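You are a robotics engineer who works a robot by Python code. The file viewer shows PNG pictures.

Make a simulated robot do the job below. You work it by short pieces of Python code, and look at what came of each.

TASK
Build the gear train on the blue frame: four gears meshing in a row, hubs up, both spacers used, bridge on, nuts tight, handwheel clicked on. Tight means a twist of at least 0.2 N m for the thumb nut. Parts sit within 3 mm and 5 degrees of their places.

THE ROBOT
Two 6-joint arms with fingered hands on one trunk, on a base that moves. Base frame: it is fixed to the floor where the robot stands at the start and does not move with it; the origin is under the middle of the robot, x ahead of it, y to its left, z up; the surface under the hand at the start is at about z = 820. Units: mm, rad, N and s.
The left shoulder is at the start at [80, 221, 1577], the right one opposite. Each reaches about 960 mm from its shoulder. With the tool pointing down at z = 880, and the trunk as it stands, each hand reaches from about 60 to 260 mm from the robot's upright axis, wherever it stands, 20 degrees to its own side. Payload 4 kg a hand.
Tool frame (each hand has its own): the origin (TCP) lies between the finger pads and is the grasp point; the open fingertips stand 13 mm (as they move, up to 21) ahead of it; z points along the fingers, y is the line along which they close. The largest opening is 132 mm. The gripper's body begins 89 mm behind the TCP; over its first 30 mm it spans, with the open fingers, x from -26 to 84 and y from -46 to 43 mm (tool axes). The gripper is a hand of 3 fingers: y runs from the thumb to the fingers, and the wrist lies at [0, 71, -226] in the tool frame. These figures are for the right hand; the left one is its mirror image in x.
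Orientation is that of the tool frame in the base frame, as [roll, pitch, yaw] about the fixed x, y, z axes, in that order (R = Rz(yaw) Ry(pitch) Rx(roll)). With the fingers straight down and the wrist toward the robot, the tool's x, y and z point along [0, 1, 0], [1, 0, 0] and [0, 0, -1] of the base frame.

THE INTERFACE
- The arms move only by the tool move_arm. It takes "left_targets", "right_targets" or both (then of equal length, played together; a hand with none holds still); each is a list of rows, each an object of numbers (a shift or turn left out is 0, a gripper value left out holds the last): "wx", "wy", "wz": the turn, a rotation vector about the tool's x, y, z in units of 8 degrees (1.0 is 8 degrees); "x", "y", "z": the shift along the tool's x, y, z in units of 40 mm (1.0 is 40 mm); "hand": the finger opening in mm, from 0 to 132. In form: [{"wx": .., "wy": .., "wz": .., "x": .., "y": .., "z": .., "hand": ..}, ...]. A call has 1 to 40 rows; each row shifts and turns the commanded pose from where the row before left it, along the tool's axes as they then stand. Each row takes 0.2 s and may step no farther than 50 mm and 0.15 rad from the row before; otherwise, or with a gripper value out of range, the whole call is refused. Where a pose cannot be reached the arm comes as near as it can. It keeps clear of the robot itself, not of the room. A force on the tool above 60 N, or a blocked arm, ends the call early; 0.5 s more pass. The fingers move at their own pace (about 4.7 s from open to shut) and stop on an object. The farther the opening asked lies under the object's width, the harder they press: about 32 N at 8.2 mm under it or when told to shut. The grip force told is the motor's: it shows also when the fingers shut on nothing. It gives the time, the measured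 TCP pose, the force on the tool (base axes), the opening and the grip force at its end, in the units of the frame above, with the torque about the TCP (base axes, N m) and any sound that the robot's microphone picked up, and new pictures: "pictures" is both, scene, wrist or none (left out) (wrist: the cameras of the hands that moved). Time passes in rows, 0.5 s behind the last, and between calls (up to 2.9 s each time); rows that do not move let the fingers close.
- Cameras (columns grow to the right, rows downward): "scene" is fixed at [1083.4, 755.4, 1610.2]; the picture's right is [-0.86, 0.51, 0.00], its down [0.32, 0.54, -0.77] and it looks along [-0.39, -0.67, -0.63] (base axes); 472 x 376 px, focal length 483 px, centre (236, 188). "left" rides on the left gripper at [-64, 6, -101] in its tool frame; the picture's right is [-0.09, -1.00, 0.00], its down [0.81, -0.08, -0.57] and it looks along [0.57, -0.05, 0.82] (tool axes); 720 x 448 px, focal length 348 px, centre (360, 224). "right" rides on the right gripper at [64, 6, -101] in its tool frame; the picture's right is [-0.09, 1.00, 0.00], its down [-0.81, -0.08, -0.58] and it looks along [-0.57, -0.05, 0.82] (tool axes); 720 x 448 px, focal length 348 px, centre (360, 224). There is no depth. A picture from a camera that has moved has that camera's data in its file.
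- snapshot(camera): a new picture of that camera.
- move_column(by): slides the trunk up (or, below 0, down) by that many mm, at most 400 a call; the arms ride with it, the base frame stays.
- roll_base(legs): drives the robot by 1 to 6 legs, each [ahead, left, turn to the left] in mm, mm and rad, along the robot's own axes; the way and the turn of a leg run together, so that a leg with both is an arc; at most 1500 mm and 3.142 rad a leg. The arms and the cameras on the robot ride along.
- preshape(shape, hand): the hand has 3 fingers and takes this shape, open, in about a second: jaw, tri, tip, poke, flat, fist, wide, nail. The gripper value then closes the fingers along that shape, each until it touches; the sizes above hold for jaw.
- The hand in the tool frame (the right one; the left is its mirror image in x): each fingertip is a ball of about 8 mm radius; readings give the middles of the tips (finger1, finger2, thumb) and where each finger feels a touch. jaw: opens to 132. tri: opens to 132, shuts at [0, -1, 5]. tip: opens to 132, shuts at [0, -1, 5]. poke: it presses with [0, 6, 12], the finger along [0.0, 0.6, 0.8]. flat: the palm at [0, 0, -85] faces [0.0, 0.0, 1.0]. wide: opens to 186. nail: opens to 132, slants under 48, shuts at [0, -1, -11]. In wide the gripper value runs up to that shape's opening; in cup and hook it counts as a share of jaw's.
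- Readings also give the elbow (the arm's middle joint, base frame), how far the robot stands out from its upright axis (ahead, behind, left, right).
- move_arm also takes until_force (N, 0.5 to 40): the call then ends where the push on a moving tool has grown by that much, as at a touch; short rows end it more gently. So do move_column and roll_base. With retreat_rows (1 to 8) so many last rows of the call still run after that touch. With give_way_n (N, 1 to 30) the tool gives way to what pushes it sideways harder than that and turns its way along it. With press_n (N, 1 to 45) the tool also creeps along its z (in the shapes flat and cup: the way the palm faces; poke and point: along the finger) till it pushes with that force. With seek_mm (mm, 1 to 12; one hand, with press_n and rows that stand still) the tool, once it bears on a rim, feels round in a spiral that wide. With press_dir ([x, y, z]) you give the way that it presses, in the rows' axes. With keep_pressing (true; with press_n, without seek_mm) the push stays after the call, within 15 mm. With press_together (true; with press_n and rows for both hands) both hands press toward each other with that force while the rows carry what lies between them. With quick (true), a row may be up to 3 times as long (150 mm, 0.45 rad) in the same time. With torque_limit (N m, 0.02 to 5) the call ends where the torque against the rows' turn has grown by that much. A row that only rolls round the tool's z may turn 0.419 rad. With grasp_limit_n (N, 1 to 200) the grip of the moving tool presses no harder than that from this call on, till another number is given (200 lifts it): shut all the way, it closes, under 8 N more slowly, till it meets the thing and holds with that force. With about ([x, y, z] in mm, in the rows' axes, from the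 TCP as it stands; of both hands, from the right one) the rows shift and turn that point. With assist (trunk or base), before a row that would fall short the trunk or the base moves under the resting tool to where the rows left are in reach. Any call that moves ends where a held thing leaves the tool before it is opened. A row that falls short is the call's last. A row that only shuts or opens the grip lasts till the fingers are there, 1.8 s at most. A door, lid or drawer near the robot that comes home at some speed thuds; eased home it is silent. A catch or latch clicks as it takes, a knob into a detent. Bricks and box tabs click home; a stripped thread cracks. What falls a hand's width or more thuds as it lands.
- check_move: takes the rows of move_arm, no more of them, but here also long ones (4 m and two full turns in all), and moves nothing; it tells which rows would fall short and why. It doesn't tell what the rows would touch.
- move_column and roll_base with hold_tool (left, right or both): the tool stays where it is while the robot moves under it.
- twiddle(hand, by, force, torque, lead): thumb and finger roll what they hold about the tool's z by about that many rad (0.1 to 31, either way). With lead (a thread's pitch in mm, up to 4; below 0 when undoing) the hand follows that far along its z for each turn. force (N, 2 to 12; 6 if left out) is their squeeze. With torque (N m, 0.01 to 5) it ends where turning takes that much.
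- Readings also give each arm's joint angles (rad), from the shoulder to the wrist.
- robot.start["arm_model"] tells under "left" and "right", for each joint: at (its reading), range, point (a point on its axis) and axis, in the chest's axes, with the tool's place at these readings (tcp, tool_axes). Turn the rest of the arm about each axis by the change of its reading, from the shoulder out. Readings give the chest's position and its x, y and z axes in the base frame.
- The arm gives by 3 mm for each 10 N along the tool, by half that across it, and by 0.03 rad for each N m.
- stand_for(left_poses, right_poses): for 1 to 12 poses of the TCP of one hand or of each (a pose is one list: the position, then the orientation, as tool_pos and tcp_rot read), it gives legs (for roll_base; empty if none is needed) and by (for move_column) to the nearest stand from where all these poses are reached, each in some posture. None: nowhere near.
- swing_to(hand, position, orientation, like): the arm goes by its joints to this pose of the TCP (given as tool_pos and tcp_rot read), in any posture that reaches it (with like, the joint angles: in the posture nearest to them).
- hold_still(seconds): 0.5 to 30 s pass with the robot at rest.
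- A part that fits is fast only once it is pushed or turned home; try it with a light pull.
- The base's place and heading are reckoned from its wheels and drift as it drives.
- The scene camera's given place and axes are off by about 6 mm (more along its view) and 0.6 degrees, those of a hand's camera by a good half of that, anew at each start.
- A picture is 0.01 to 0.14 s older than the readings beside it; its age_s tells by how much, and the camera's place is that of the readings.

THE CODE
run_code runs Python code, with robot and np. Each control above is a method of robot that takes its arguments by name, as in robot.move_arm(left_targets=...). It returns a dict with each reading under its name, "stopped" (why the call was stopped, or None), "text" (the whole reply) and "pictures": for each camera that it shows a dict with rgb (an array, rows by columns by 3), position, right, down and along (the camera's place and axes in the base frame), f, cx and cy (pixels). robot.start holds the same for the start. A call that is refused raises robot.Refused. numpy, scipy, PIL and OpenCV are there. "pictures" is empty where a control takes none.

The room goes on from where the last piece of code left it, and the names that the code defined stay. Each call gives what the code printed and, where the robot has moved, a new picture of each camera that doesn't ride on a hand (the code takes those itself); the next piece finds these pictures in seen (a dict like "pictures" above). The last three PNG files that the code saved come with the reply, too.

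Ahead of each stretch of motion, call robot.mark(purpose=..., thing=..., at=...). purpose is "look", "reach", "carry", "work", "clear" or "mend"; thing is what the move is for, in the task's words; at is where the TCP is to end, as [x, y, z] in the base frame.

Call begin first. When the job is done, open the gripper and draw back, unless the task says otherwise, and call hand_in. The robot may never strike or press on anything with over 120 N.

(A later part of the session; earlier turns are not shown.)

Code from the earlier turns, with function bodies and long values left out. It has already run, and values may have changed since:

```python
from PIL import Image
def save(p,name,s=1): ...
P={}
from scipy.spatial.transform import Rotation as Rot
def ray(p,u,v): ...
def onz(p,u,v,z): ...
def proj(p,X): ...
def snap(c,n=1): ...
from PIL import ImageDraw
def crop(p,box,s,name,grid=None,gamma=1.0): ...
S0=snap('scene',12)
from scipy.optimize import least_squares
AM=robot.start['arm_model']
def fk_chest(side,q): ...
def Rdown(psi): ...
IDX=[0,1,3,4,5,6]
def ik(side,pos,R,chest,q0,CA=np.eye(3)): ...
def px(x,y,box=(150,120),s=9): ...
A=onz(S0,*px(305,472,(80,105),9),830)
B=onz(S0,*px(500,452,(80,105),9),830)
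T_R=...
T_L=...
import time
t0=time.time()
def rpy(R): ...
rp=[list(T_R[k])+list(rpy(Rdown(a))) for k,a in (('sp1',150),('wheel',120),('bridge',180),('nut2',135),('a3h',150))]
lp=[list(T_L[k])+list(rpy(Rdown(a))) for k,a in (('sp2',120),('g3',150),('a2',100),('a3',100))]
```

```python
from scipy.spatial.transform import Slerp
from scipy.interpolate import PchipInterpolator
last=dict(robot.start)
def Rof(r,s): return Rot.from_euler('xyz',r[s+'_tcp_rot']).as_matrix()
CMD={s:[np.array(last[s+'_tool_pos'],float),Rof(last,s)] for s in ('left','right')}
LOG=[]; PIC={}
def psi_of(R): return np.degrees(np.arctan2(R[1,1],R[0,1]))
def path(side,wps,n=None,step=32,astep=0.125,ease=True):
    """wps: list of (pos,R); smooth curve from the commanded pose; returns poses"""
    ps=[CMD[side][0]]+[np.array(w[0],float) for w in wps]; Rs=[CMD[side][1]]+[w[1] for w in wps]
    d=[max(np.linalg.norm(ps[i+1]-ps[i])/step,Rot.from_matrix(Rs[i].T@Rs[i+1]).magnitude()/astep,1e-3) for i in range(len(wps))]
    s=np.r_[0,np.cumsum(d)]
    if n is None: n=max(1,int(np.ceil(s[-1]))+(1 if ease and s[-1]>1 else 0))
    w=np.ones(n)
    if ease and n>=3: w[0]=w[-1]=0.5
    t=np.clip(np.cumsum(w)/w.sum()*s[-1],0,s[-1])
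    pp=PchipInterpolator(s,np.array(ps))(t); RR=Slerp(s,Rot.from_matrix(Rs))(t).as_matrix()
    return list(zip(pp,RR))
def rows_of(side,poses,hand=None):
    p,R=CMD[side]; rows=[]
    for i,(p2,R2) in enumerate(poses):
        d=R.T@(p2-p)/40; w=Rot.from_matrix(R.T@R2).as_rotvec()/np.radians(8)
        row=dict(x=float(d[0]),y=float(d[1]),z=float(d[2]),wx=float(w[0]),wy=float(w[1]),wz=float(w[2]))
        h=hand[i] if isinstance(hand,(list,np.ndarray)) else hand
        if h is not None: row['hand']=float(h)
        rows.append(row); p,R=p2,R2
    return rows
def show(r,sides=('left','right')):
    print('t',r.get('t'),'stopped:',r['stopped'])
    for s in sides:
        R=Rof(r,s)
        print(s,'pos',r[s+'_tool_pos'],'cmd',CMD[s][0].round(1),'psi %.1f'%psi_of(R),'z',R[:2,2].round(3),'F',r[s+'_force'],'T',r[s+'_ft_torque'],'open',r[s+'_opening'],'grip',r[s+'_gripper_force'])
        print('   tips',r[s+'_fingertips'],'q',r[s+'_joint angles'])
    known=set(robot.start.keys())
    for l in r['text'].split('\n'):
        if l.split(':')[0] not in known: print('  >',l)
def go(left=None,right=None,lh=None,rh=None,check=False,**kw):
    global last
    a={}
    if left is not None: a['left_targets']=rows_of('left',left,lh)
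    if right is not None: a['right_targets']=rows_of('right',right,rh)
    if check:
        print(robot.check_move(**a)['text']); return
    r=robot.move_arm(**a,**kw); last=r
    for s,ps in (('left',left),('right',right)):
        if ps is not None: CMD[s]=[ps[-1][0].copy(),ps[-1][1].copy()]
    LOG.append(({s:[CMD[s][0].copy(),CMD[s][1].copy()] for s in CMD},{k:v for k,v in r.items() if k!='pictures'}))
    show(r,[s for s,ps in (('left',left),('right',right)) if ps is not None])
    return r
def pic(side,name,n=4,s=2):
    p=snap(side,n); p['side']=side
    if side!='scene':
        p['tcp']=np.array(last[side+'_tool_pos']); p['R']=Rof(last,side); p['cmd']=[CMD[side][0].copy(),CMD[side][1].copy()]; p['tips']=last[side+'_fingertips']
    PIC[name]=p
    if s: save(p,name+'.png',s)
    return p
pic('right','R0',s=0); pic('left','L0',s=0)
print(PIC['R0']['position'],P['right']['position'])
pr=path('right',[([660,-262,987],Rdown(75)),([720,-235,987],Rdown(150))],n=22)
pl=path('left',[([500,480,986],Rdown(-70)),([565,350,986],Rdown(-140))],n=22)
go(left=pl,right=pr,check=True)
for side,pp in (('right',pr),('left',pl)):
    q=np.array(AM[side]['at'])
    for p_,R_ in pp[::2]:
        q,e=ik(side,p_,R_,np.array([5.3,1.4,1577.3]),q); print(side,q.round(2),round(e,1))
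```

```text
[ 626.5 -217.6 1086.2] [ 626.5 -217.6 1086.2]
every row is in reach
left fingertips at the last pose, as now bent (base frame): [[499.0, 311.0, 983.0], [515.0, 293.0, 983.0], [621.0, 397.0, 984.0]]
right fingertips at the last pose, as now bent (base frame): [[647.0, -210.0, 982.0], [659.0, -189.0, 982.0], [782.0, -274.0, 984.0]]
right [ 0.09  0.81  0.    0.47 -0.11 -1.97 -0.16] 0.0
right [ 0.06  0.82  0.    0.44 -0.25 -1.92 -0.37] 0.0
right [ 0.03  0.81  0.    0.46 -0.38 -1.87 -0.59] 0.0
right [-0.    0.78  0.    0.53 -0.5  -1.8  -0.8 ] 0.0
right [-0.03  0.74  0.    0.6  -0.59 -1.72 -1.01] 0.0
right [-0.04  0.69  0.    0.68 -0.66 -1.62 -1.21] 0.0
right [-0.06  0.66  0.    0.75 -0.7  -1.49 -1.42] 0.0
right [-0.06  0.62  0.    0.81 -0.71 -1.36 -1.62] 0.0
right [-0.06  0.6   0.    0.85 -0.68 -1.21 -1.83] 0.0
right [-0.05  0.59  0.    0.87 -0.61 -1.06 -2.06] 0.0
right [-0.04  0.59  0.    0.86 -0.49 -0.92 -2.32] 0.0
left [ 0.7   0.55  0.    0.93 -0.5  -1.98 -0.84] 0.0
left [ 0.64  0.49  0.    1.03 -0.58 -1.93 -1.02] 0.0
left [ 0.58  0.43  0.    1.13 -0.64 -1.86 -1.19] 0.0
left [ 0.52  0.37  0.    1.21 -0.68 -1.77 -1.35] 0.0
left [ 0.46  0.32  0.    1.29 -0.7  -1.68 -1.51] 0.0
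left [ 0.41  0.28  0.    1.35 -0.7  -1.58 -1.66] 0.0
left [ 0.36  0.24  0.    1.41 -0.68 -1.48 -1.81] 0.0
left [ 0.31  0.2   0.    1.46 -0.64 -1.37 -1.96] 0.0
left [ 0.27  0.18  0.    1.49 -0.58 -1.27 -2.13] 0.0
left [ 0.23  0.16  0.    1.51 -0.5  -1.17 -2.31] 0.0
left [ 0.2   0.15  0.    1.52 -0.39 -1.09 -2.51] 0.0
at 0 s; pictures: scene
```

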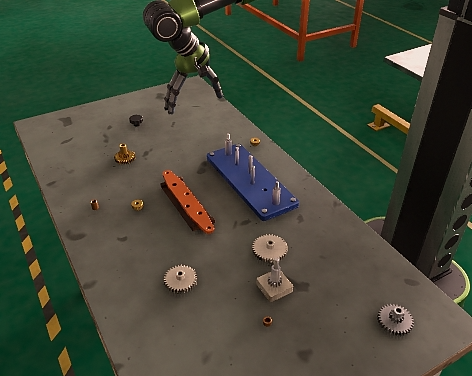

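```python
robot.mark(purpose='reach',thing='spacers',at=[938,-195,840])
r=robot.preshape(shape='tip',hand='right'); last=r; show(r)
r=go(left=pl[:11],right=pr[:11]); pic('right','R1'); pic('left','L1',s=0)
r=go(left=pl[11:],right=pr[11:]); pic('right','R2'); pic('left','L2')
print(r['text'])
```

```text
t 0.9 stopped: None
left pos [441.6, 593.3, 986.1] cmd [441.8 593.4 985.7] psi 0.1 z [-0.002 -0.001] F [0.1, -0.3, 1.3] T [0.02, 0.02, 0.01] open 131.8 grip 0.0
   tips [[-11.8, 73.4, 5.7], [11.9, 74.2, 4.2], [0.3, -75.5, 4.0]] q [0.714, 0.557, 0.0, 0.937, -0.482, -2.009, -0.805]
right pos [620.3, -281.6, 987.0] cmd [ 620.1 -281.1  987.2] psi 0.1 z [-0.004 -0.003] F [-0.4, 0.2, 0.1] T [-0.02, 0.03, 0.04] open 131.9 grip 0.1
   tips [[12.7, 74.9, 5.5], [-11.7, 74.4, 4.3], [-0.2, -74.4, 3.9]] q [0.101, 0.768, 0.0, 0.557, -0.073, -2.018, -0.11]
t 4.3 stopped: None
left pos [498.1, 478.3, 986.9] cmd [500.  480.1 986. ] psi -69.9 z [ 0.004 -0.005] F [-0.3, 0.1, 0.6] T [-0.02, 0.01, 0.0] open 131.8 grip 0.1
   tips [[-11.8, 73.4, 5.7], [11.9, 74.2, 4.2], [0.3, -75.5, 4.0]] q [0.412, 0.267, 0.0, 1.384, -0.689, -1.59, -1.669]
right pos [657.3, -263.4, 986.4] cmd [ 660. -262.  987.] psi 75.0 z [-0.    -0.001] F [0.5, 0.1, 0.0] T [0.0, 0.0, -0.01] open 131.9 grip 0.1
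   tips [[12.7, 74.9, 5.5], [-11.7, 74.4, 4.3], [-0.2, -74.4, 3.9]] q [-0.042, 0.661, 0.0, 0.756, -0.663, -1.641, -1.236]
  > left joints allow a turn about the tool's z of: [1.222, -0.698]
  > right joints allow a turn about the tool's z of: [0.349, -1.571]
t 7.0 stopped: None
left pos [564.3, 348.0, 988.7] cmd [565. 350. 986.] psi -140.1 z [-0.001  0.003] F [-0.6, 0.2, -0.3] T [0.06, -0.02, 0.0] open 131.8 grip 0.0
   tips [[-11.8, 73.4, 5.7], [11.9, 74.2, 4.2], [0.3, -75.5, 4.0]] q [0.19, 0.14, 0.0, 1.553, -0.363, -1.087, -2.564]
right pos [717.5, -236.9, 987.8] cmd [ 720. -235.  987.] psi 149.7 z [0.004 0.001] F [0.0, -0.3, 0.9] T [0.03, -0.01, -0.03] open 131.9 grip 0.1
   tips [[12.7, 74.9, 5.5], [-11.7, 74.4, 4.3], [-0.2, -74.4, 3.9]] q [-0.033, 0.572, 0.0, 0.913, -0.447, -0.911, -2.407]
  > left joints allow a turn about the tool's z of: [0.349, -1.745]
  > right joints allow a turn about the tool's z of: [0.873, -0.349]
t: 7.0
left_tool_pos: [564.3, 348.0, 988.7]
left_tcp_rot: [-3.141, 0.003, -0.874]
left_force: [-0.6, 0.2, -0.3]
left_ft_torque: [0.06, -0.02, 0.0]
left_opening: 131.8
left_gripper_force: 0.0
left_shape: jaw
left_fingertips: [[-11.8, 73.4, 5.7], [11.9, 74.2, 4.2], [0.3, -75.5, 4.0]]
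left_joint angles: [0.19, 0.14, 0.0, 1.553, -0.363, -1.087, -2.564]
left_elbow: [166.7, 237.5, 1210.9]
right_tool_pos: [717.5, -236.9, 987.8]
right_tcp_rot: [-3.139, 0.003, -2.1]
right_force: [0.0, -0.3, 0.9]
right_ft_torque: [0.03, -0.01, -0.03]
right_opening: 131.9
right_gripper_force: 0.1
right_shape: tip
right_fingertips: [[12.7, 74.9, 5.5], [-11.7, 74.4, 4.3], [-0.2, -74.4, 3.9]]
right_joint angles: [-0.033, 0.572, 0.0, 0.913, -0.447, -0.911, -2.407]
right_elbow: [318.8, -213.4, 1282.1]
left joints allow a turn about the tool's z of: [0.349, -1.745]
right joints allow a turn about the tool's z of: [0.873, -0.349]
trunk travel left (down, up): [-829.0, 11.0]
robot x, y, heading: [-0.3, -1.5, 0.002]
stands out: [797.0, 290.0, 419.0, 316.0]
chest position: [4.1, 1.0, 1576.3]
chest axes: [[1.0, 0.0, -0.0029], [0.0, 1.0, -0.0003], [0.0029, 0.0003, 1.0]]
at 7 s; pictures: scene, R1.png, R2.png, L2.png
```

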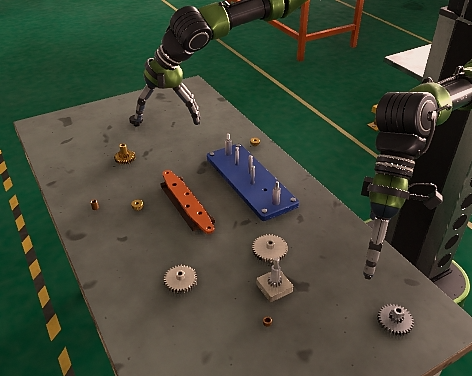

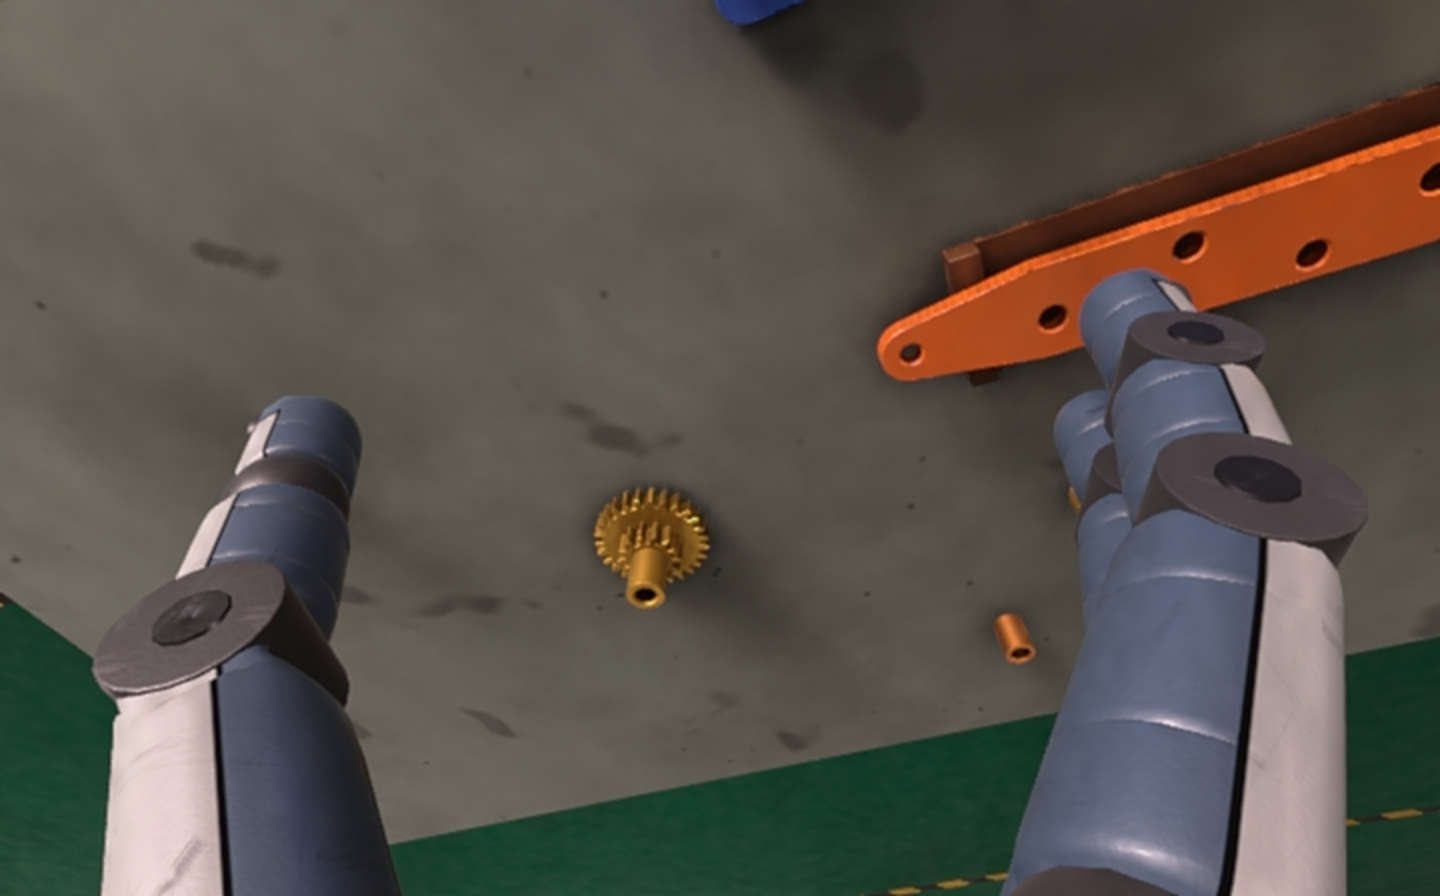

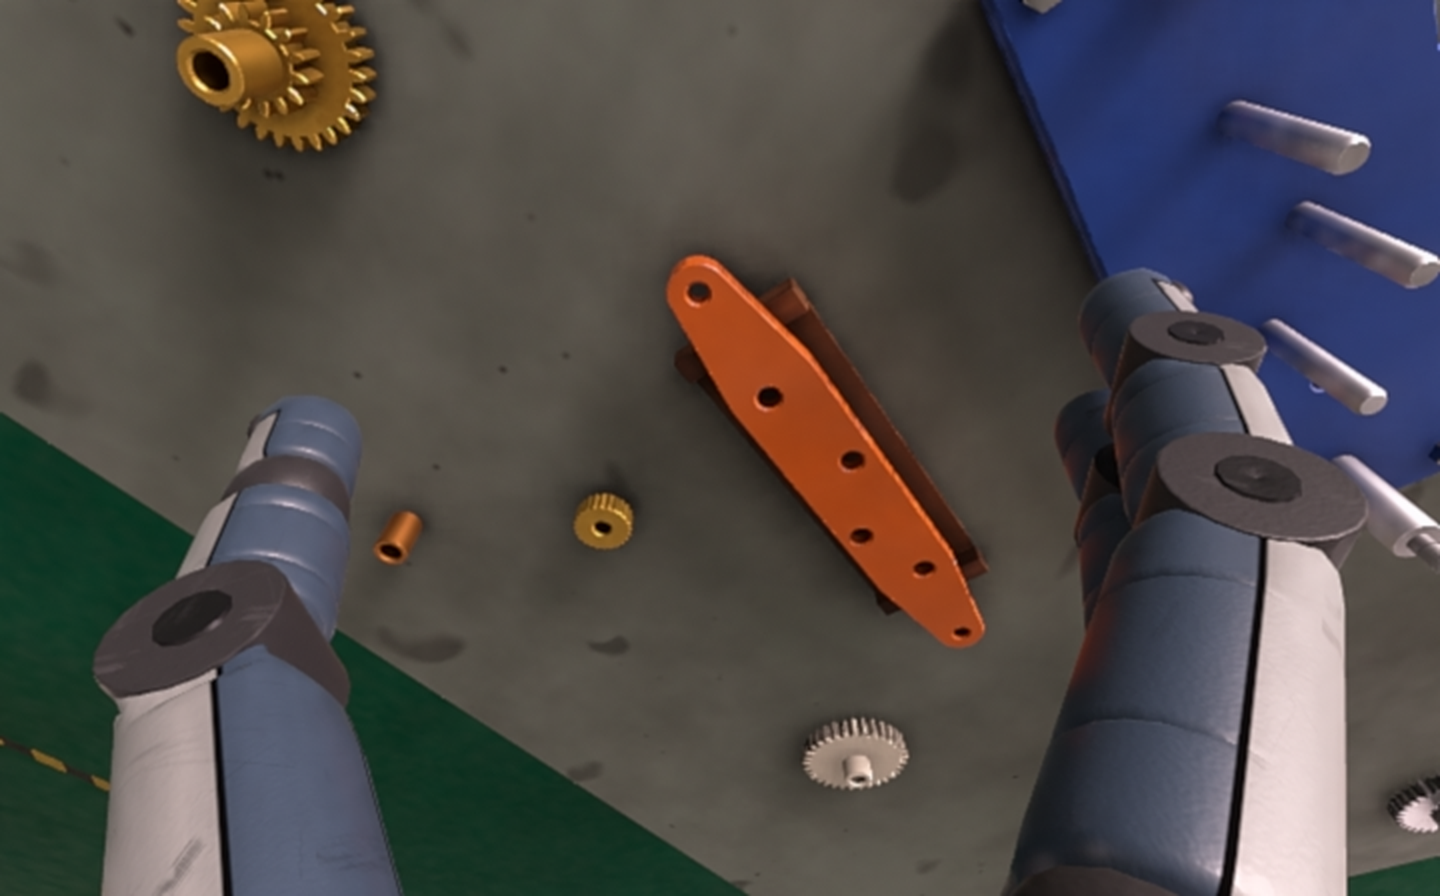

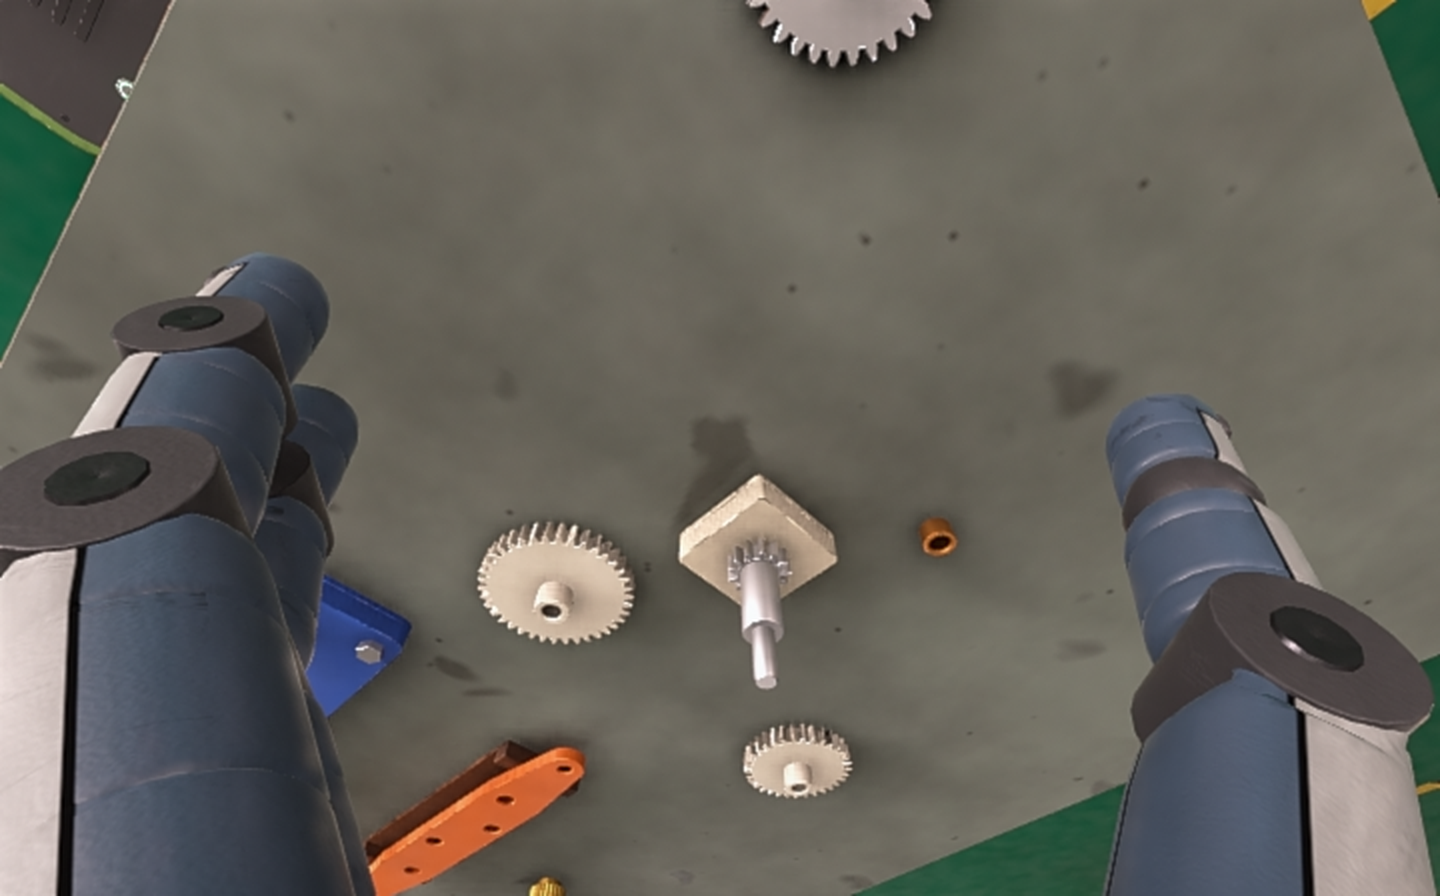

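```python
from scipy import ndimage as ndi
def camR(p): return np.array([p['right'],p['down'],p['along']]).T
for n,p in PIC.items():
    print(n,(p['R'].T@(p['position']-p['tcp'])).round(2),Rot.from_matrix(p['R'].T@camR(p)).as_rotvec().round(4))
def specks(p,thr=0.035):
    a=np.asarray(p['rgb'],float); g=a.mean(2)
    sm=ndi.gaussian_filter(a,(1,1,0))
    tab=(np.abs(sm[...,0]/sm[...,1].clip(1)-1.03)<0.10)&(np.abs(sm[...,2]/sm[...,1].clip(1)-0.87)<0.08)&(g>35)
    tab=ndi.binary_erosion(tab,iterations=5)
    lg=np.log(g.clip(1)); d=ndi.gaussian_filter(lg,3.0)-ndi.gaussian_filter(lg,1.0)
    mx=(d==ndi.maximum_filter(d,7))&(d>thr)&tab
    out=[]
    for v,u in zip(*np.nonzero(mx)):
        H=np.array([[d[v,u+1]+d[v,u-1]-2*d[v,u],(d[v+1,u+1]+d[v-1,u-1]-d[v+1,u-1]-d[v-1,u+1])/4],[0,d[v+1,u]+d[v-1,u]-2*d[v,u]]]);H[1,0]=H[0,1]
        ev=np.linalg.eigvalsh(-H)
        if ev[0]<0.10*d[v,u]: continue
        o=-np.linalg.solve(H,[(d[v,u+1]-d[v,u-1])/2,(d[v+1,u]-d[v-1,u])/2])
        out.append([u+o[0]+0.5,v+o[1]+0.5,d[v,u]])
    return np.array(out)
for n,p in PIC.items():
    if n=='L0': continue
    sp=specks(p); p['sp']=sp
    print(n,len(sp)); print([(int(2*u),int(2*v),*onz(p,u,v,820)[:2].round(0).astype(int).tolist()) for u,v,_ in sp])
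save(PIC['L1'],'L1.png',2)
crop(PIC['L2'],(225,225,495,410),5,'a.png',10)
```

```text
R0 [ 63.39   6.12 -99.09] [-0.463 -0.507  1.609]
L0 [ -62.91    4.96 -100.87] [-0.464  0.507 -1.606]
R1 [  63.72    7.1  -100.8 ] [-0.465 -0.511  1.606]
L1 [ -62.81    4.92 -100.5 ] [-0.46   0.505 -1.605]
R2 [  64.71    4.93 -101.31] [-0.464 -0.51   1.605]
L2 [-65.42   6.86 -99.31] [-0.462  0.509 -1.608]
R0 24
[(94, 30, 419, -217), (1179, 91, 780, -269), (134, 120, 416, -244), (891, 136, 682, -275), (340, 229, 473, -289), (678, 259, 600, -312), (885, 268, 682, -323), (1046, 299, 747, -343), (1038, 307, 745, -346), (600, 318, 565, -334), (1404, 356, 904, -383), (914, 565, 704, -490), (969, 568, 733, -495), (443, 599, 446, -492), (1060, 618, 788, -539), (407, 622, 420, -509), (737, 641, 606, -542), (651, 656, 554, -551), (995, 700, 762, -613), (733, 731, 595, -631), (571, 744, 487, -636), (716, 750, 582, -653), (901, 765, 708, -681), (878, 767, 692, -682)]
R1 36
[(769, 56, 629, -234), (527, 72, 605, -313), (911, 75, 651, -191), (917, 107, 662, -191), (380, 175, 616, -381), (716, 253, 687, -275), (603, 294, 686, -324), (40, 305, 610, -543), (1317, 430, 861, -44), (595, 436, 748, -358), (800, 441, 784, -269), (641, 451, 764, -341), (1418, 451, 891, 2), (922, 459, 814, -218), (911, 506, 842, -229), (16, 560, 713, -682), (717, 571, 850, -336), (969, 583, 907, -210), (557, 586, 831, -422), (867, 594, 896, -264), (534, 604, 839, -441), (599, 608, 854, -408), (1047, 639, 969, -174), (676, 656, 909, -383), (980, 708, 1024, -221), (944, 710, 1018, -243), (873, 711, 1004, -286), (815, 731, 1012, -326), (367, 733, 911, -607), (508, 732, 943, -518), (694, 732, 985, -402), (798, 745, 1023, -342), (684, 749, 1001, -416), (752, 749, 1017, -372), (729, 761, 1025, -392), (426, 762, 954, -590)]
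L1 19
[(891, 128, 459, 527), (231, 152, 568, 315), (69, 250, 635, 260), (53, 253, 639, 254), (90, 254, 633, 267), (20, 275, 655, 241), (366, 327, 618, 371), (415, 391, 641, 396), (547, 392, 616, 449), (575, 424, 627, 466), (528, 491, 675, 457), (556, 540, 700, 480), (362, 542, 745, 389), (396, 633, 809, 418), (423, 702, 869, 446), (564, 704, 832, 527), (347, 721, 911, 405), (345, 739, 932, 407), (388, 785, 979, 443)]
R2 19
[(127, 29, 853, -389), (732, 30, 690, -272), (64, 161, 913, -381), (939, 182, 655, -187), (531, 217, 788, -266), (565, 355, 818, -214), (502, 369, 845, -225), (357, 375, 900, -261), (175, 458, 1008, -283), (436, 467, 911, -206), (612, 470, 842, -155), (457, 646, 1004, -109), (719, 678, 894, 7), (594, 767, 1025, 38), (1015, 776, 788, 220), (672, 826, 1031, 134), (845, 830, 925, 217), (981, 864, 862, 332), (757, 874, 1022, 240)]
L2 67
[(1103, 63, 629, 467), (1042, 75, 618, 450), (289, 116, 442, 254), (386, 169, 476, 263), (1411, 168, 740, 531), (1143, 184, 676, 458), (1231, 189, 701, 481), (953, 236, 643, 397), (865, 240, 621, 372), (674, 249, 571, 316), (792, 288, 615, 338), (940, 346, 680, 366), (46, 367, 415, 84), (862, 406, 680, 324), (737, 424, 647, 277), (695, 445, 642, 255), (12, 449, 417, 25), (747, 449, 660, 271), (735, 487, 673, 251), (1301, 490, 870, 448), (690, 495, 661, 232), (715, 502, 673, 237), (509, 512, 605, 159), (505, 531, 611, 147), (495, 538, 610, 140), (647, 568, 680, 179), (475, 583, 621, 105), (534, 591, 648, 122), (1110, 591, 870, 347), (477, 593, 627, 98), (1084, 597, 864, 335), (480, 601, 632, 94), (1367, 602, 979, 445), (486, 611, 638, 90), (494, 619, 645, 88), (503, 625, 652, 87), (621, 626, 700, 134), (838, 629, 789, 221), (513, 631, 659, 87), (613, 632, 700, 128), (525, 636, 666, 88), (604, 637, 699, 120), (536, 639, 672,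 91), (593, 639, 696, 114), (439, 640, 633, 50), (547, 642, 679, 93), (559, 643, 684, 98), (571, 643, 689, 102), (583, 643, 694, 107), (440, 661, 644, 34), (776, 725, 834, 133), (969, 733, 930, 218), (753, 750, 844, 103), (789, 760, 870, 112), (850, 774, 914, 131), (743, 775, 862, 77), (1078, 779, 1031, 242), (842, 785, 920, 119), (755, 791, 883, 69), (764, 795, 891, 70), (772, 797, 897, 72), (810, 797, 917, 92), (782, 798, 904, 76), (790, 799, 909, 80), (801, 799, 915, 85), (954, 838, 1041, 133), (690, 878, 943, -60)]
at 7 s; pictures: L1.png, a.png
```

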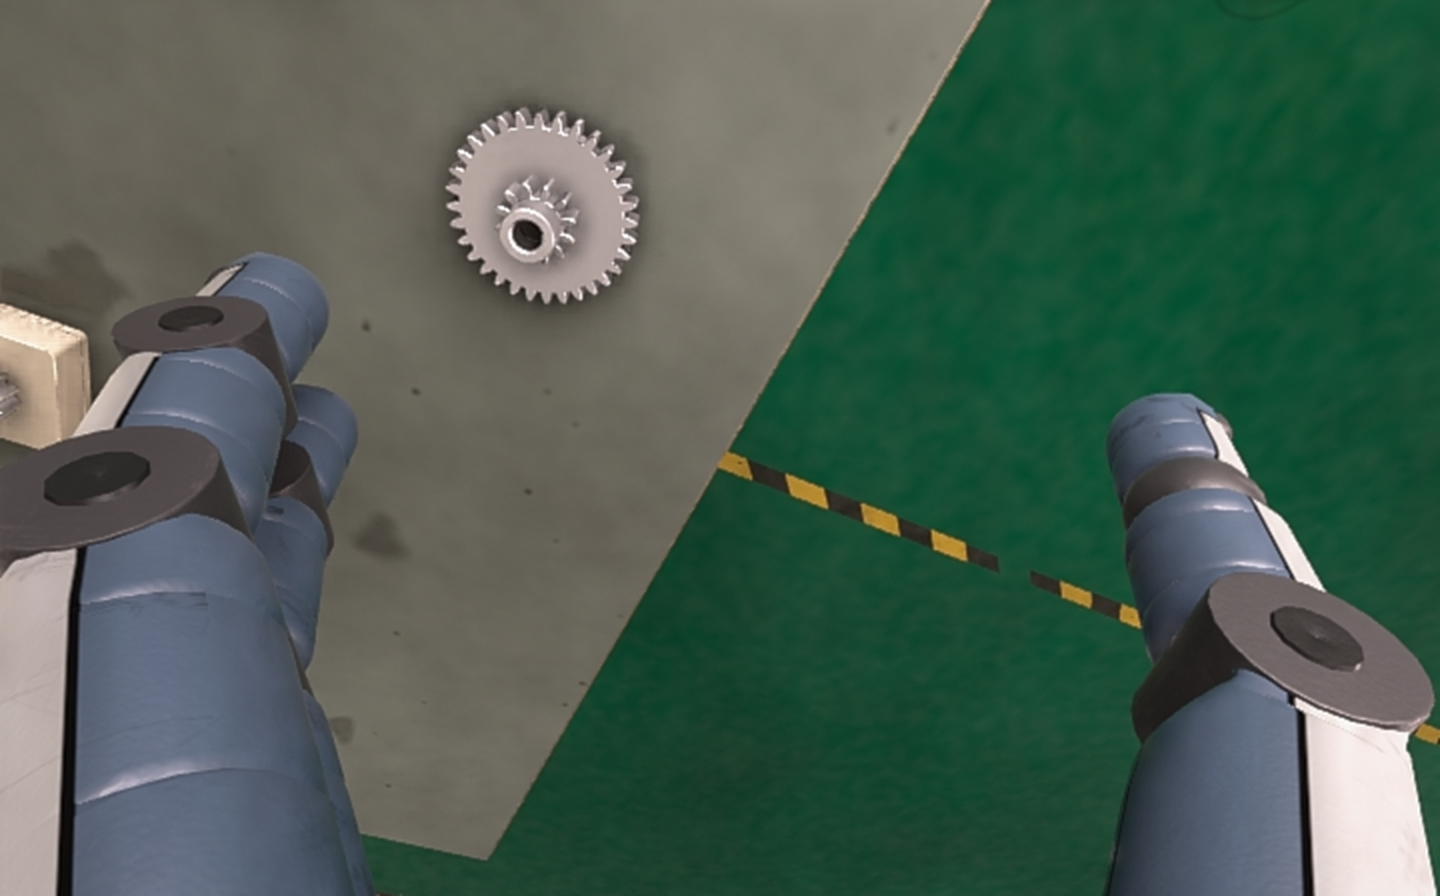

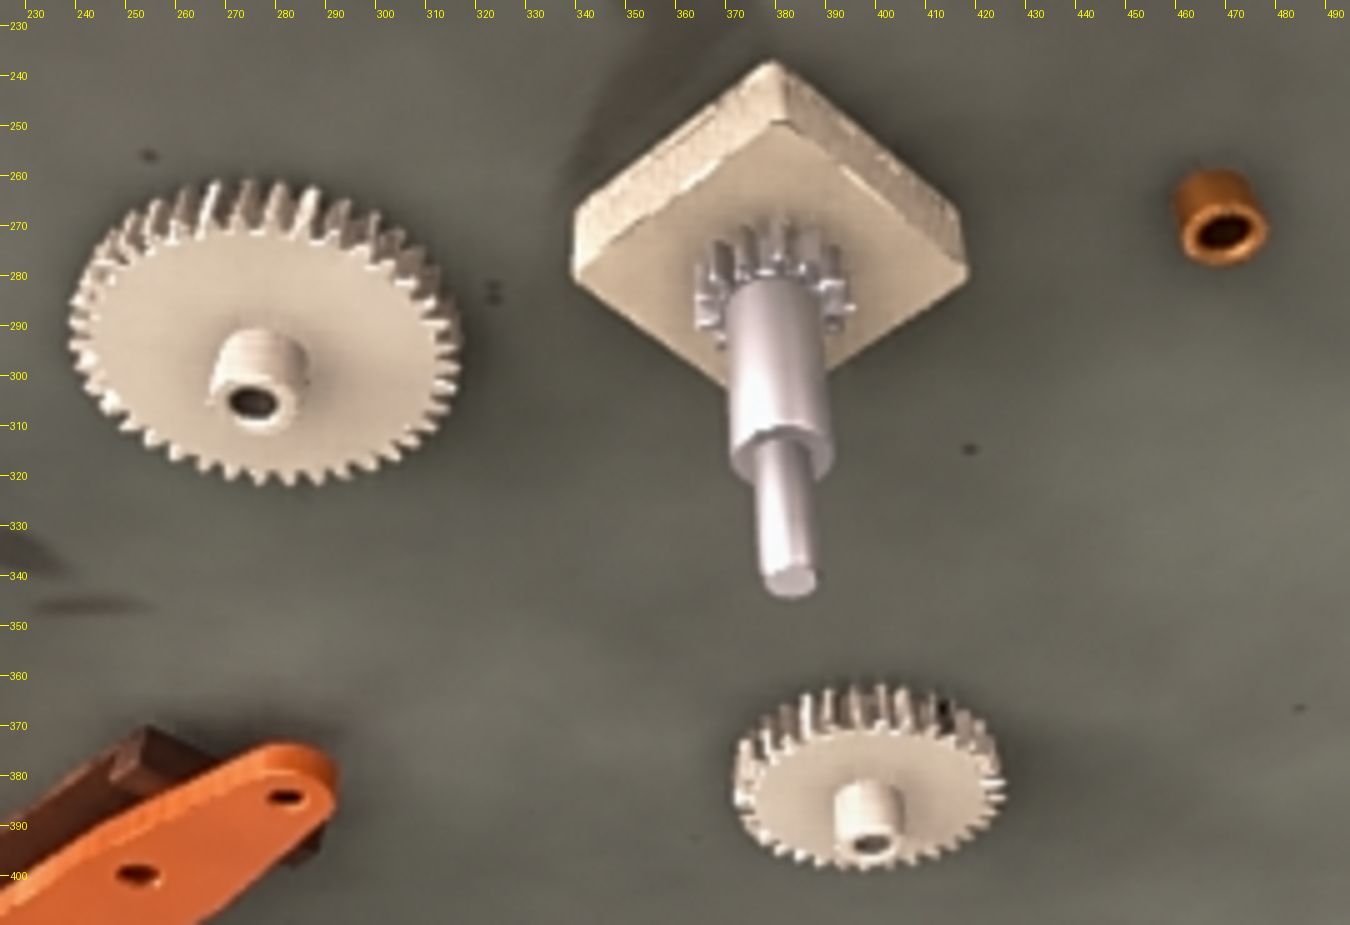

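```python
RM0={'right':Rot.from_rotvec([-0.463,-0.508,1.6065]).as_matrix(),'left':Rot.from_rotvec([-0.463,0.508,-1.6065]).as_matrix()}
TM0={'right':np.array([64,6,-100.7]),'left':np.array([-64,6,-100.7])}
F=347.7
def sample(a,uv): 
    uv=np.asarray(uv); return np.stack([ndi.map_coordinates(a[...,c],[uv[...,1]-0.5,uv[...,0]-0.5],order=1,mode='nearest') for c in range(a.shape[2])],-1)
def tipfit(imgs,c0,r0,a0,a1):
    pts=[]
    for ang in np.radians(np.linspace(a0,a1,25)):
        rr=np.arange(r0-8,r0+8,0.25); d=np.array([np.cos(ang),-np.sin(ang)])
        uv=np.array(c0)+rr[:,None]*d
        g=0
        for a in imgs:
            s=sample(a,uv); g=g+np.linalg.norm(np.gradient(ndi.gaussian_filter1d(s,2,axis=0),axis=0),axis=1)
        pts.append(uv[np.argmax(g)])
    pts=np.array(pts); D=np.c_[(pts-[360,224])/F,np.ones(len(pts))]; D/=np.linalg.norm(D,axis=1)[:,None]
    def f(x):
        c=np.r_[(x[:2]-[360,224])/F,1];c/=np.linalg.norm(c); return (np.arccos(D@c)-x[2])*F
    s=least_squares(f,[*c0,0.06],loss='soft_l1',f_scale=0.3); return s.x,np.median(np.abs(s.fun)),pts
TIPOBS={}
ims=[]
for side,names,spec in (('right',['R0','R1'],[(0,(572,164),30,80,205),(1,(552,219),24,95,205),(2,(153,222),26,-10,140)]),('left',['L0','L1'],[(0,(133,155),30,-25,100),(1,(154,216),24,-25,85),(2,(582,221),26,50,190)])):
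    im=Image.fromarray(PIC[names[0]]['rgb'].astype(np.uint8)).resize((2160,1344),Image.BICUBIC); d=ImageDraw.Draw(im)
    for k,c0,r0,a0,a1 in spec:
        x,e,pts=tipfit([PIC[n]['rgb'] for n in names],c0,r0,a0,a1)
        X=np.array(PIC[names[0]]['tips'][k]); Xc=RM0[side].T@(X-TM0[side]); uv=Xc[:2]/Xc[2]*F+[360,224]
        print(side,k,x[:2],'pred',uv,'r',x[2]*np.linalg.norm(Xc),e)
        TIPOBS[(side,k)]=(X,x[:2])
        for q in pts: d.ellipse([q[0]*3-1,q[1]*3-1,q[0]*3+1,q[1]*3+1],fill=(255,0,0))
    ims.append(im.crop((250,350,1900,800)))
o=Image.new('RGB',(1650,900)); o.paste(ims[0],(0,0)); o.paste(ims[1],(0,450)); o.save('a.png')
```

```text
right 0 [565.963 159.786] pred [586.563 148.192] r 8.044862382039593 0.1786808317557028
right 1 [550.101 216.438] pred [567.994 213.086] r 7.867496390506888 0.1296984871423144
right 2 [153.682 222.141] pred [156.547 219.254] r 8.812730677046119 0.09534021040046685
left 0 [135.208 153.722] pred [139.279 150.947] r 8.487287520846357 0.10700082067925137
left 1 [154.421 215.4  ] pred [152.577 213.742] r 8.139363065487919 0.11204563393349369
left 2 [583.131 222.822] pred [566.113 219.557] r 9.425623010361024 0.11555646092096096
at 7 s; pictures: a.png
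```

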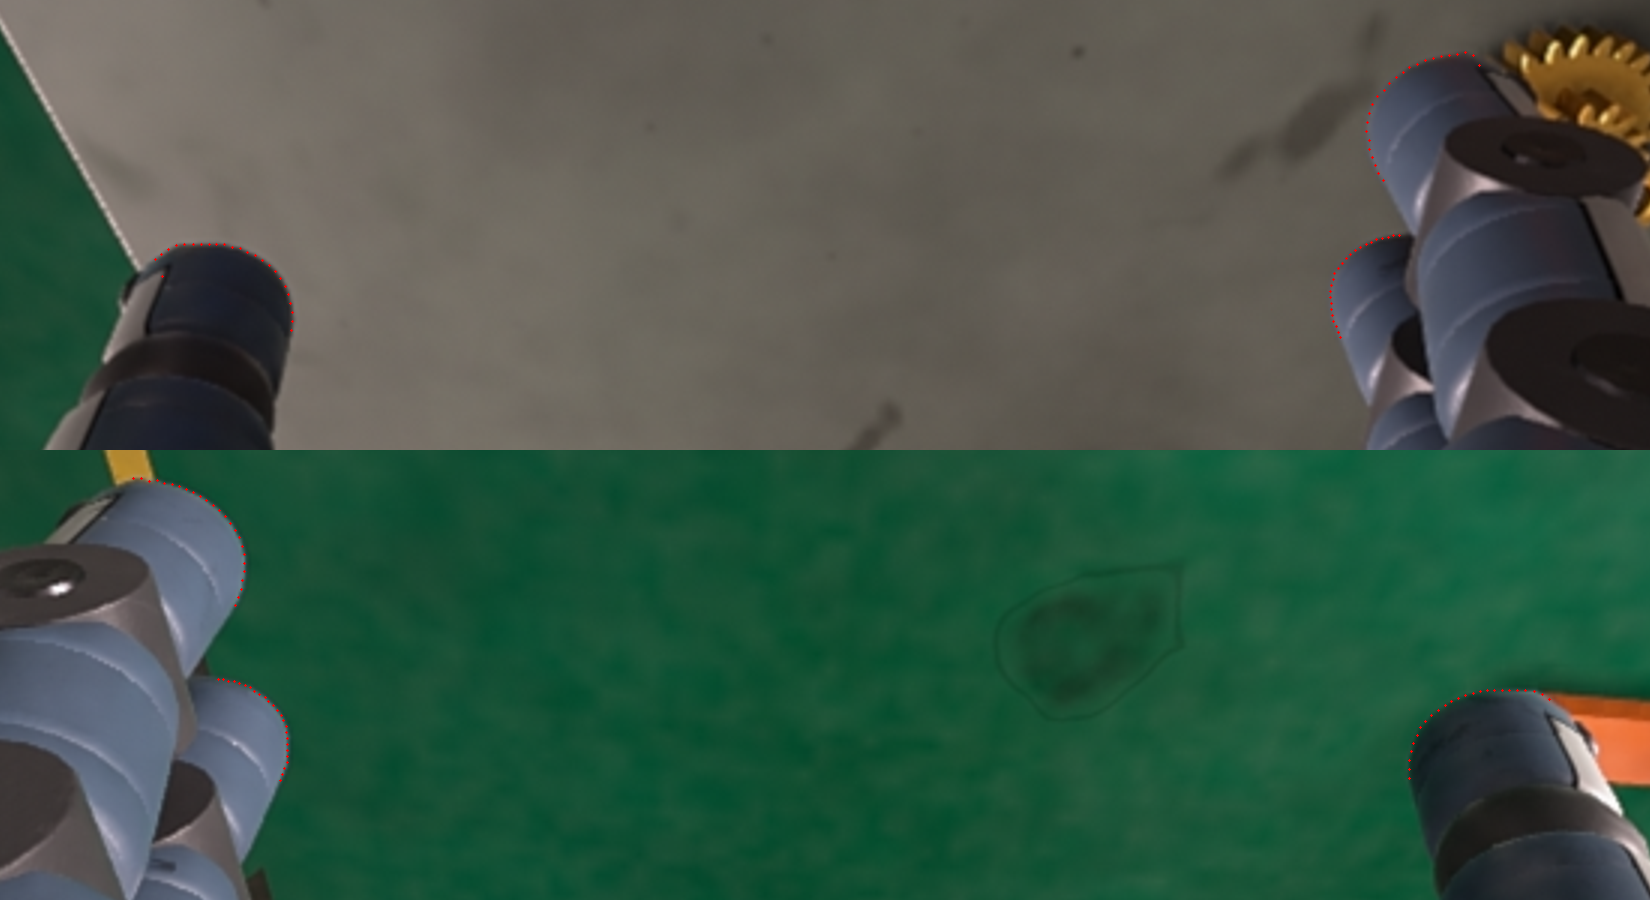

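```python
for (s,k) in TIPOBS:
    sg=1 if s=='right' else -1
    TIPOBS[(s,k)]=(np.array([[12*sg,74.2,4.8],[-12*sg,74.2,4.8],[0,-75,4.0]][k]),TIPOBS[(s,k)][1])
for n in PIC: PIC[n]['ep']=0
EPOCH=[0]
CAL={'left':np.zeros(8),'right':np.zeros(8),'z':820.,'ep':{0:np.zeros(3)}}   # t(3), rot(3), k1, df
OBS=[]   # manual: (pic, name, u, v, sigma)
PTS={}   # name -> xyz
def readings(p):
    s=p['side']; R2=Rot.from_matrix(camR(p)@RM0[s].T).as_matrix(); t2=p['position']-R2@TM0[s]
    return (p['tcp'],p['R']),(t2,R2)
def tool_of(p):
    if 'est' in p: return p['est']
    (t1,R1),(t2,R2)=readings(p)
    return (t1+t2)/2,Rot.from_matrix([R1,R2]).mean().as_matrix()
def mount(s,c=None):
    c=CAL[s] if c is None else c
    return TM0[s]+c[:3],RM0[s]@Rot.from_rotvec(c[3:6]).as_matrix(),c[6],F*(1+c[7])
def tproj(s,Xt,c=None):
    tm,Rm,k,f=mount(s,c); Xc=(np.asarray(Xt,float)-tm)@Rm; x=Xc[...,:2]/Xc[...,2:]
    return x*(1+k*(x**2).sum(-1,keepdims=True))*f+[360,224]
def tray(s,u,v):
    tm,Rm,k,f=mount(s); xd=(np.array([u,v])-[360,224])/f; x=xd.copy()
    for i in range(8): x=xd/(1+k*(x@x))
    d=Rm@np.r_[x,1]; return tm,d/np.linalg.norm(d)
def wproj(p,X):
    t,R=tool_of(p); return tproj(p['side'],(np.asarray(X,float)-t)@R)
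def wray(p,u,v):
    t,R=tool_of(p); o,d=tray(p['side'],u,v); return t+R@o,R@d
def wz(p,u,v,z):
    o,d=wray(p,u,v); return o+d*(z-o[2])/d[2]
def match(names,tol):
    L=[]
    for n in names:
        p=PIC[n]
        if 'sp' not in p: p['sp']=specks(p)
        if len(p['sp'])==0: continue
        X=np.array([wz(p,u,v,CAL['z']) for u,v,_ in p['sp']]); o=wray(p,360,224)[0]
        for i,(u,v,_) in enumerate(p['sp']):
            dd=np.linalg.norm(X-X[i],axis=1); dd[i]=99
            if dd.min()>9: L.append((n,u,v,X[i],np.linalg.norm(X[i]-o)))
    L.sort(key=lambda l:l[4]); G=[]
    for l in L:
        best=None
        for g in G:
            if any(m[0]==l[0] for m in g): continue
            e=np.linalg.norm(g[0][3]-l[3])
            if e<tol*max(1,(l[4]/330)**1.5) and (best is None or e<best[0]): best=(e,g)
        if best: best[1].append(l)
        else: G.append([l])
    return [g for g in G if len(g)>1]
from scipy.sparse import lil_matrix
def BA(names,tol=3,verbose=True):
    G=match(names,tol); ni={n:i for i,n in enumerate(names)}
    man=[o for o in OBS if o[0] in ni]; pn=sorted({o[1] for o in man}); pi={n:len(G)+i for i,n in enumerate(pn)}
    ob=[(ni[l[0]],j,l[1],l[2],0.25) for j,g in enumerate(G) for l in g]+[(ni[o[0]],pi[o[1]],o[2],o[3],o[4]) for o in man]
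    ob=np.array(ob); oi=ob[:,0].astype(int); oj=ob[:,1].astype(int); isr=np.array([PIC[names[i]]['side']=='right' for i in oi])
    for n in pn:
        if n not in PTS:
            o=[o for o in man if o[1]==n][0]; PTS[n]=wz(PIC[o[0]],o[2],o[3],850)
    T0=np.array([tool_of(PIC[n])[0] for n in names]); R0=np.array([tool_of(PIC[n])[1] for n in names])
    rd=[readings(PIC[n]) for n in names]; N=len(names)
    TA=[np.array([r[k][0] for r in rd]) for k in (0,1)]; RA=[np.array([r[k][1] for r in rd]) for k in (0,1)]
    eps=sorted({PIC[n]['ep'] for n in names}); ei=np.array([eps.index(PIC[n]['ep']) for n in names]); E=len(eps)
    x0=np.r_[CAL['left'],CAL['right'],CAL['z'],np.concatenate([CAL['ep'].get(e,np.zeros(3)) for e in eps]),np.zeros(6*N),np.array([g[0][3][:2] for g in G]).ravel(),np.array([PTS[n] for n in pn]).ravel()]
    a=17+3*E; b=a+6*N; c=b+2*len(G)
    sc=np.array([3.5,3.5,3.5,.006,.006,.006,.02,.004])
    def unpack(x):
        ps=x[a:b].reshape(N,6); T=T0+ps[:,:3]; R=Rot.from_rotvec(ps[:,3:]).as_matrix()@R0
        X=np.r_[np.c_[x[b:c].reshape(-1,2),np.full(len(G),x[16])],x[c:].reshape(-1,3)]
        return T,R,X
    def f(x,parts=False):
        T,R,X=unpack(x); Xt=np.einsum('ni,nij->nj',X[oj]-T[oi],R[oi])
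        uv=np.where(isr[:,None],tproj('right',Xt,x[8:16]),tproj('left',Xt,x[:8]))
        e=(uv-ob[:,2:4])/ob[:,4:5]; m=np.linalg.norm(e,axis=1,keepdims=True)+1e-9
        er=e/m*np.sqrt(4*np.log1p(m**2/4))
        ep=x[17:a].reshape(E,3); Re=Rot.from_euler('z',ep[ei,2:3]).as_matrix(); pr=[]
        for k in (0,1):
            pr.append(np.c_[(T-np.einsum('nij,nj->ni',Re,TA[k])-np.c_[ep[ei,:2],np.zeros(N)])/SIG[k][0],Rot.from_matrix(R@(Re@RA[k]).transpose(0,2,1)).as_rotvec()/SIG[k][1]])
        tp=np.array([(tproj(s,Xk,x[:8] if s=='left' else x[8:16])-u)/1.5 for (s,k),(Xk,u) in TIPOBS.items()])
        if parts: return e*ob[:,4:5],pr,tp*1.5
        return np.r_[er.ravel(),pr[0].ravel(),pr[1].ravel(),tp.ravel(),x[:8]/sc,x[8:16]/sc,(x[16]-820)/5,(ep[:-1]/[20,20,.05]).ravel(),ep[-1]/[.01,.01,1e-5],(x[c:]-x0[c:])/300]
    s=least_squares(f,x0,method='lm',x_scale='jac',max_nfev=40*len(x0)); x=s.x
    T,R,X=unpack(x); CAL['left']=x[:8]; CAL['right']=x[8:16]; CAL['z']=x[16]; CAL['ep']={e:x[17+3*i:20+3*i] for i,e in enumerate(eps)}; CAL['specks']=X[:len(G)]
    for n in names: PIC[n]['est']=(T[ni[n]],R[ni[n]])
    for n in pn: PTS[n]=X[pi[n]]
    if verbose:
        e,pr,tp=f(x,True); sd=np.sqrt(np.diag(np.linalg.inv(s.jac.T@s.jac))); m=np.linalg.norm(e,axis=1)
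        print('L',x[:8].round(4).tolist(),'\nR',x[8:16].round(4).tolist(),'\nsd',sd[8:17].round(4).tolist(),'z %.2f'%x[16],CAL['ep'],'specks',len(G))
        for n in names[-verbose if verbose>1 else 0:]:
            i=ni[n]; mm=m[oi==i]; print(n,'n',len(mm),'med %.2f'%(np.median(mm) if len(mm) else 0),'bad',(mm>1).sum(),'est-tcp',(pr[0][i]*np.repeat([SIG[0][0],SIG[0][1]*1e3],3)).round(1),'est-cam',(pr[1][i]*np.repeat([SIG[1][0],SIG[1][1]*1e3],3)).round(1),'est-cmd',(T[i]-PIC[n]['cmd'][0]).round(1))
        if verbose is True: print('tips',tp.round(1).tolist())
        for n in pn: print(n,PTS[n].round(1),'sd',sd[c+3*pn.index(n):][:3].round(1),'res',m[oj==pi[n]].round(1))
SIG=[(0.8,0.002),(0.8,0.002)]
def obs2(n,sig=0.6,**k):
    for a,(u,v) in k.items():
        OBS[:]=[o for o in OBS if not(o[0]==n and o[1]==a)]; OBS.append((n,a,u/2,v/2,sig))
obs2('R1',bR=(910.5,352.5),b3=(1053,318),b2=(1189,246),b1=(1313,253.5),brass=(646,594.5),sp1=(1021,653))
obs2('R2',bR=(699,292),b3=(769,397.5),b2=(852.5,460.5),b1=(861,536.5),b0=(924.5,568.5),bL=(961.5,632.5),brass=(211.5,70),sp1=(391,551),g1=(859,778))
obs2('L2',bL=(564,768.5),b0=(505.5,799.5),b1=(491.5,828.5),b2=(434.5,840.5),b3=(411,870.5),g1=(798.5,787))
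NAMES=['R0','R1','R2','L1','L2']
BA(NAMES,7,False); BA(NAMES,2.5)
```

```text
L [2.1669, 3.2111, 4.3783, 0.0043, 0.0011, -0.0015, 0.0001, 0.001] 
R [3.3973, 3.3242, -2.9656, -0.001, 0.0013, -0.0032, 0.0006, 0.0006] 
sd [0.4391, 0.3673, 0.5956, 0.0013, 0.0017, 0.0016, 0.0014, 0.0022, 0.8689] z 820.66 {0: array([ 0., -0.,  0.])} specks 28
R0 n 7 med 0.05 bad 0 est-tcp [-0.4 -0.3 -0.9  0.5 -0.6 -1. ] est-cam [-0.5  0.2  0.8 -0.4  0.5  1.2] est-cmd [-0.4 -0.3 -0.9]
R1 n 20 med 0.06 bad 0 est-tcp [ 0.6  0.1  0.5 -1.3 -1.8 -0.6] est-cam [-0.1 -0.8  0.2  0.1  0.5  0.1] est-cmd [-2.1 -1.4 -0.1]
R2 n 24 med 0.10 bad 0 est-tcp [ 0.4 -0.2 -0.  -0.2 -0.3  0.6] est-cam [-0.2  0.8 -0.7 -0.8  1.2 -0.2] est-cmd [-2.1 -2.1  0.8]
L1 n 9 med 0.04 bad 0 est-tcp [ 0.4  0.4 -0.  -0.9  2.  -0.7] est-cam [-0.  -0.8  0.4  0.1 -1.3  1.3] est-cmd [-1.4 -1.4  0.9]
L2 n 20 med 0.06 bad 0 est-tcp [-0.8  0.7 -0.8  0.3 -0.4  1.1] est-cam [ 0.6 -0.   0.6 -0.2 -0.2 -1.1] est-cmd [-1.5 -1.3  1.9]
tips [[1.1, -1.5], [0.9, 0.8], [-0.4, -0.7], [0.7, -1.3], [0.1, 1.3], [-0.8, 0.4]]
b0 [738.6 -25.8 840. ] sd [0.8 1.  1. ] res [0. 0.]
b1 [754.  -63.5 840. ] sd [0.7 0.7 1. ] res [0.  0.1 0.1]
b2 [ 735.3 -106.   839.7] sd [0.7 0.7 1.1] res [0.2 0.3 0.2]
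b3 [ 747.4 -155.4  840.3] sd [0.7 0.6 1.2] res [0.1 0.1 0.2]
bL [743.4  30.1 839.9] sd [0.8 1.  0.9] res [0.2 0.3]
bR [ 743.8 -210.1  839.6] sd [0.9 0.6 2. ] res [0.1 0.1]
brass [ 811.9 -354.1  864.2] sd [1.7 1.  2.3] res [0.5 0.2]
g1 [858.8 123.5 842.3] sd [1.1 1.  1. ] res [0.2 0.2]
sp1 [ 947.5 -189.6  841.5] sd [3.4 1.2 2.9] res [0.3 0.3]
at 7 s; pictures: none, as the robot has not moved
```

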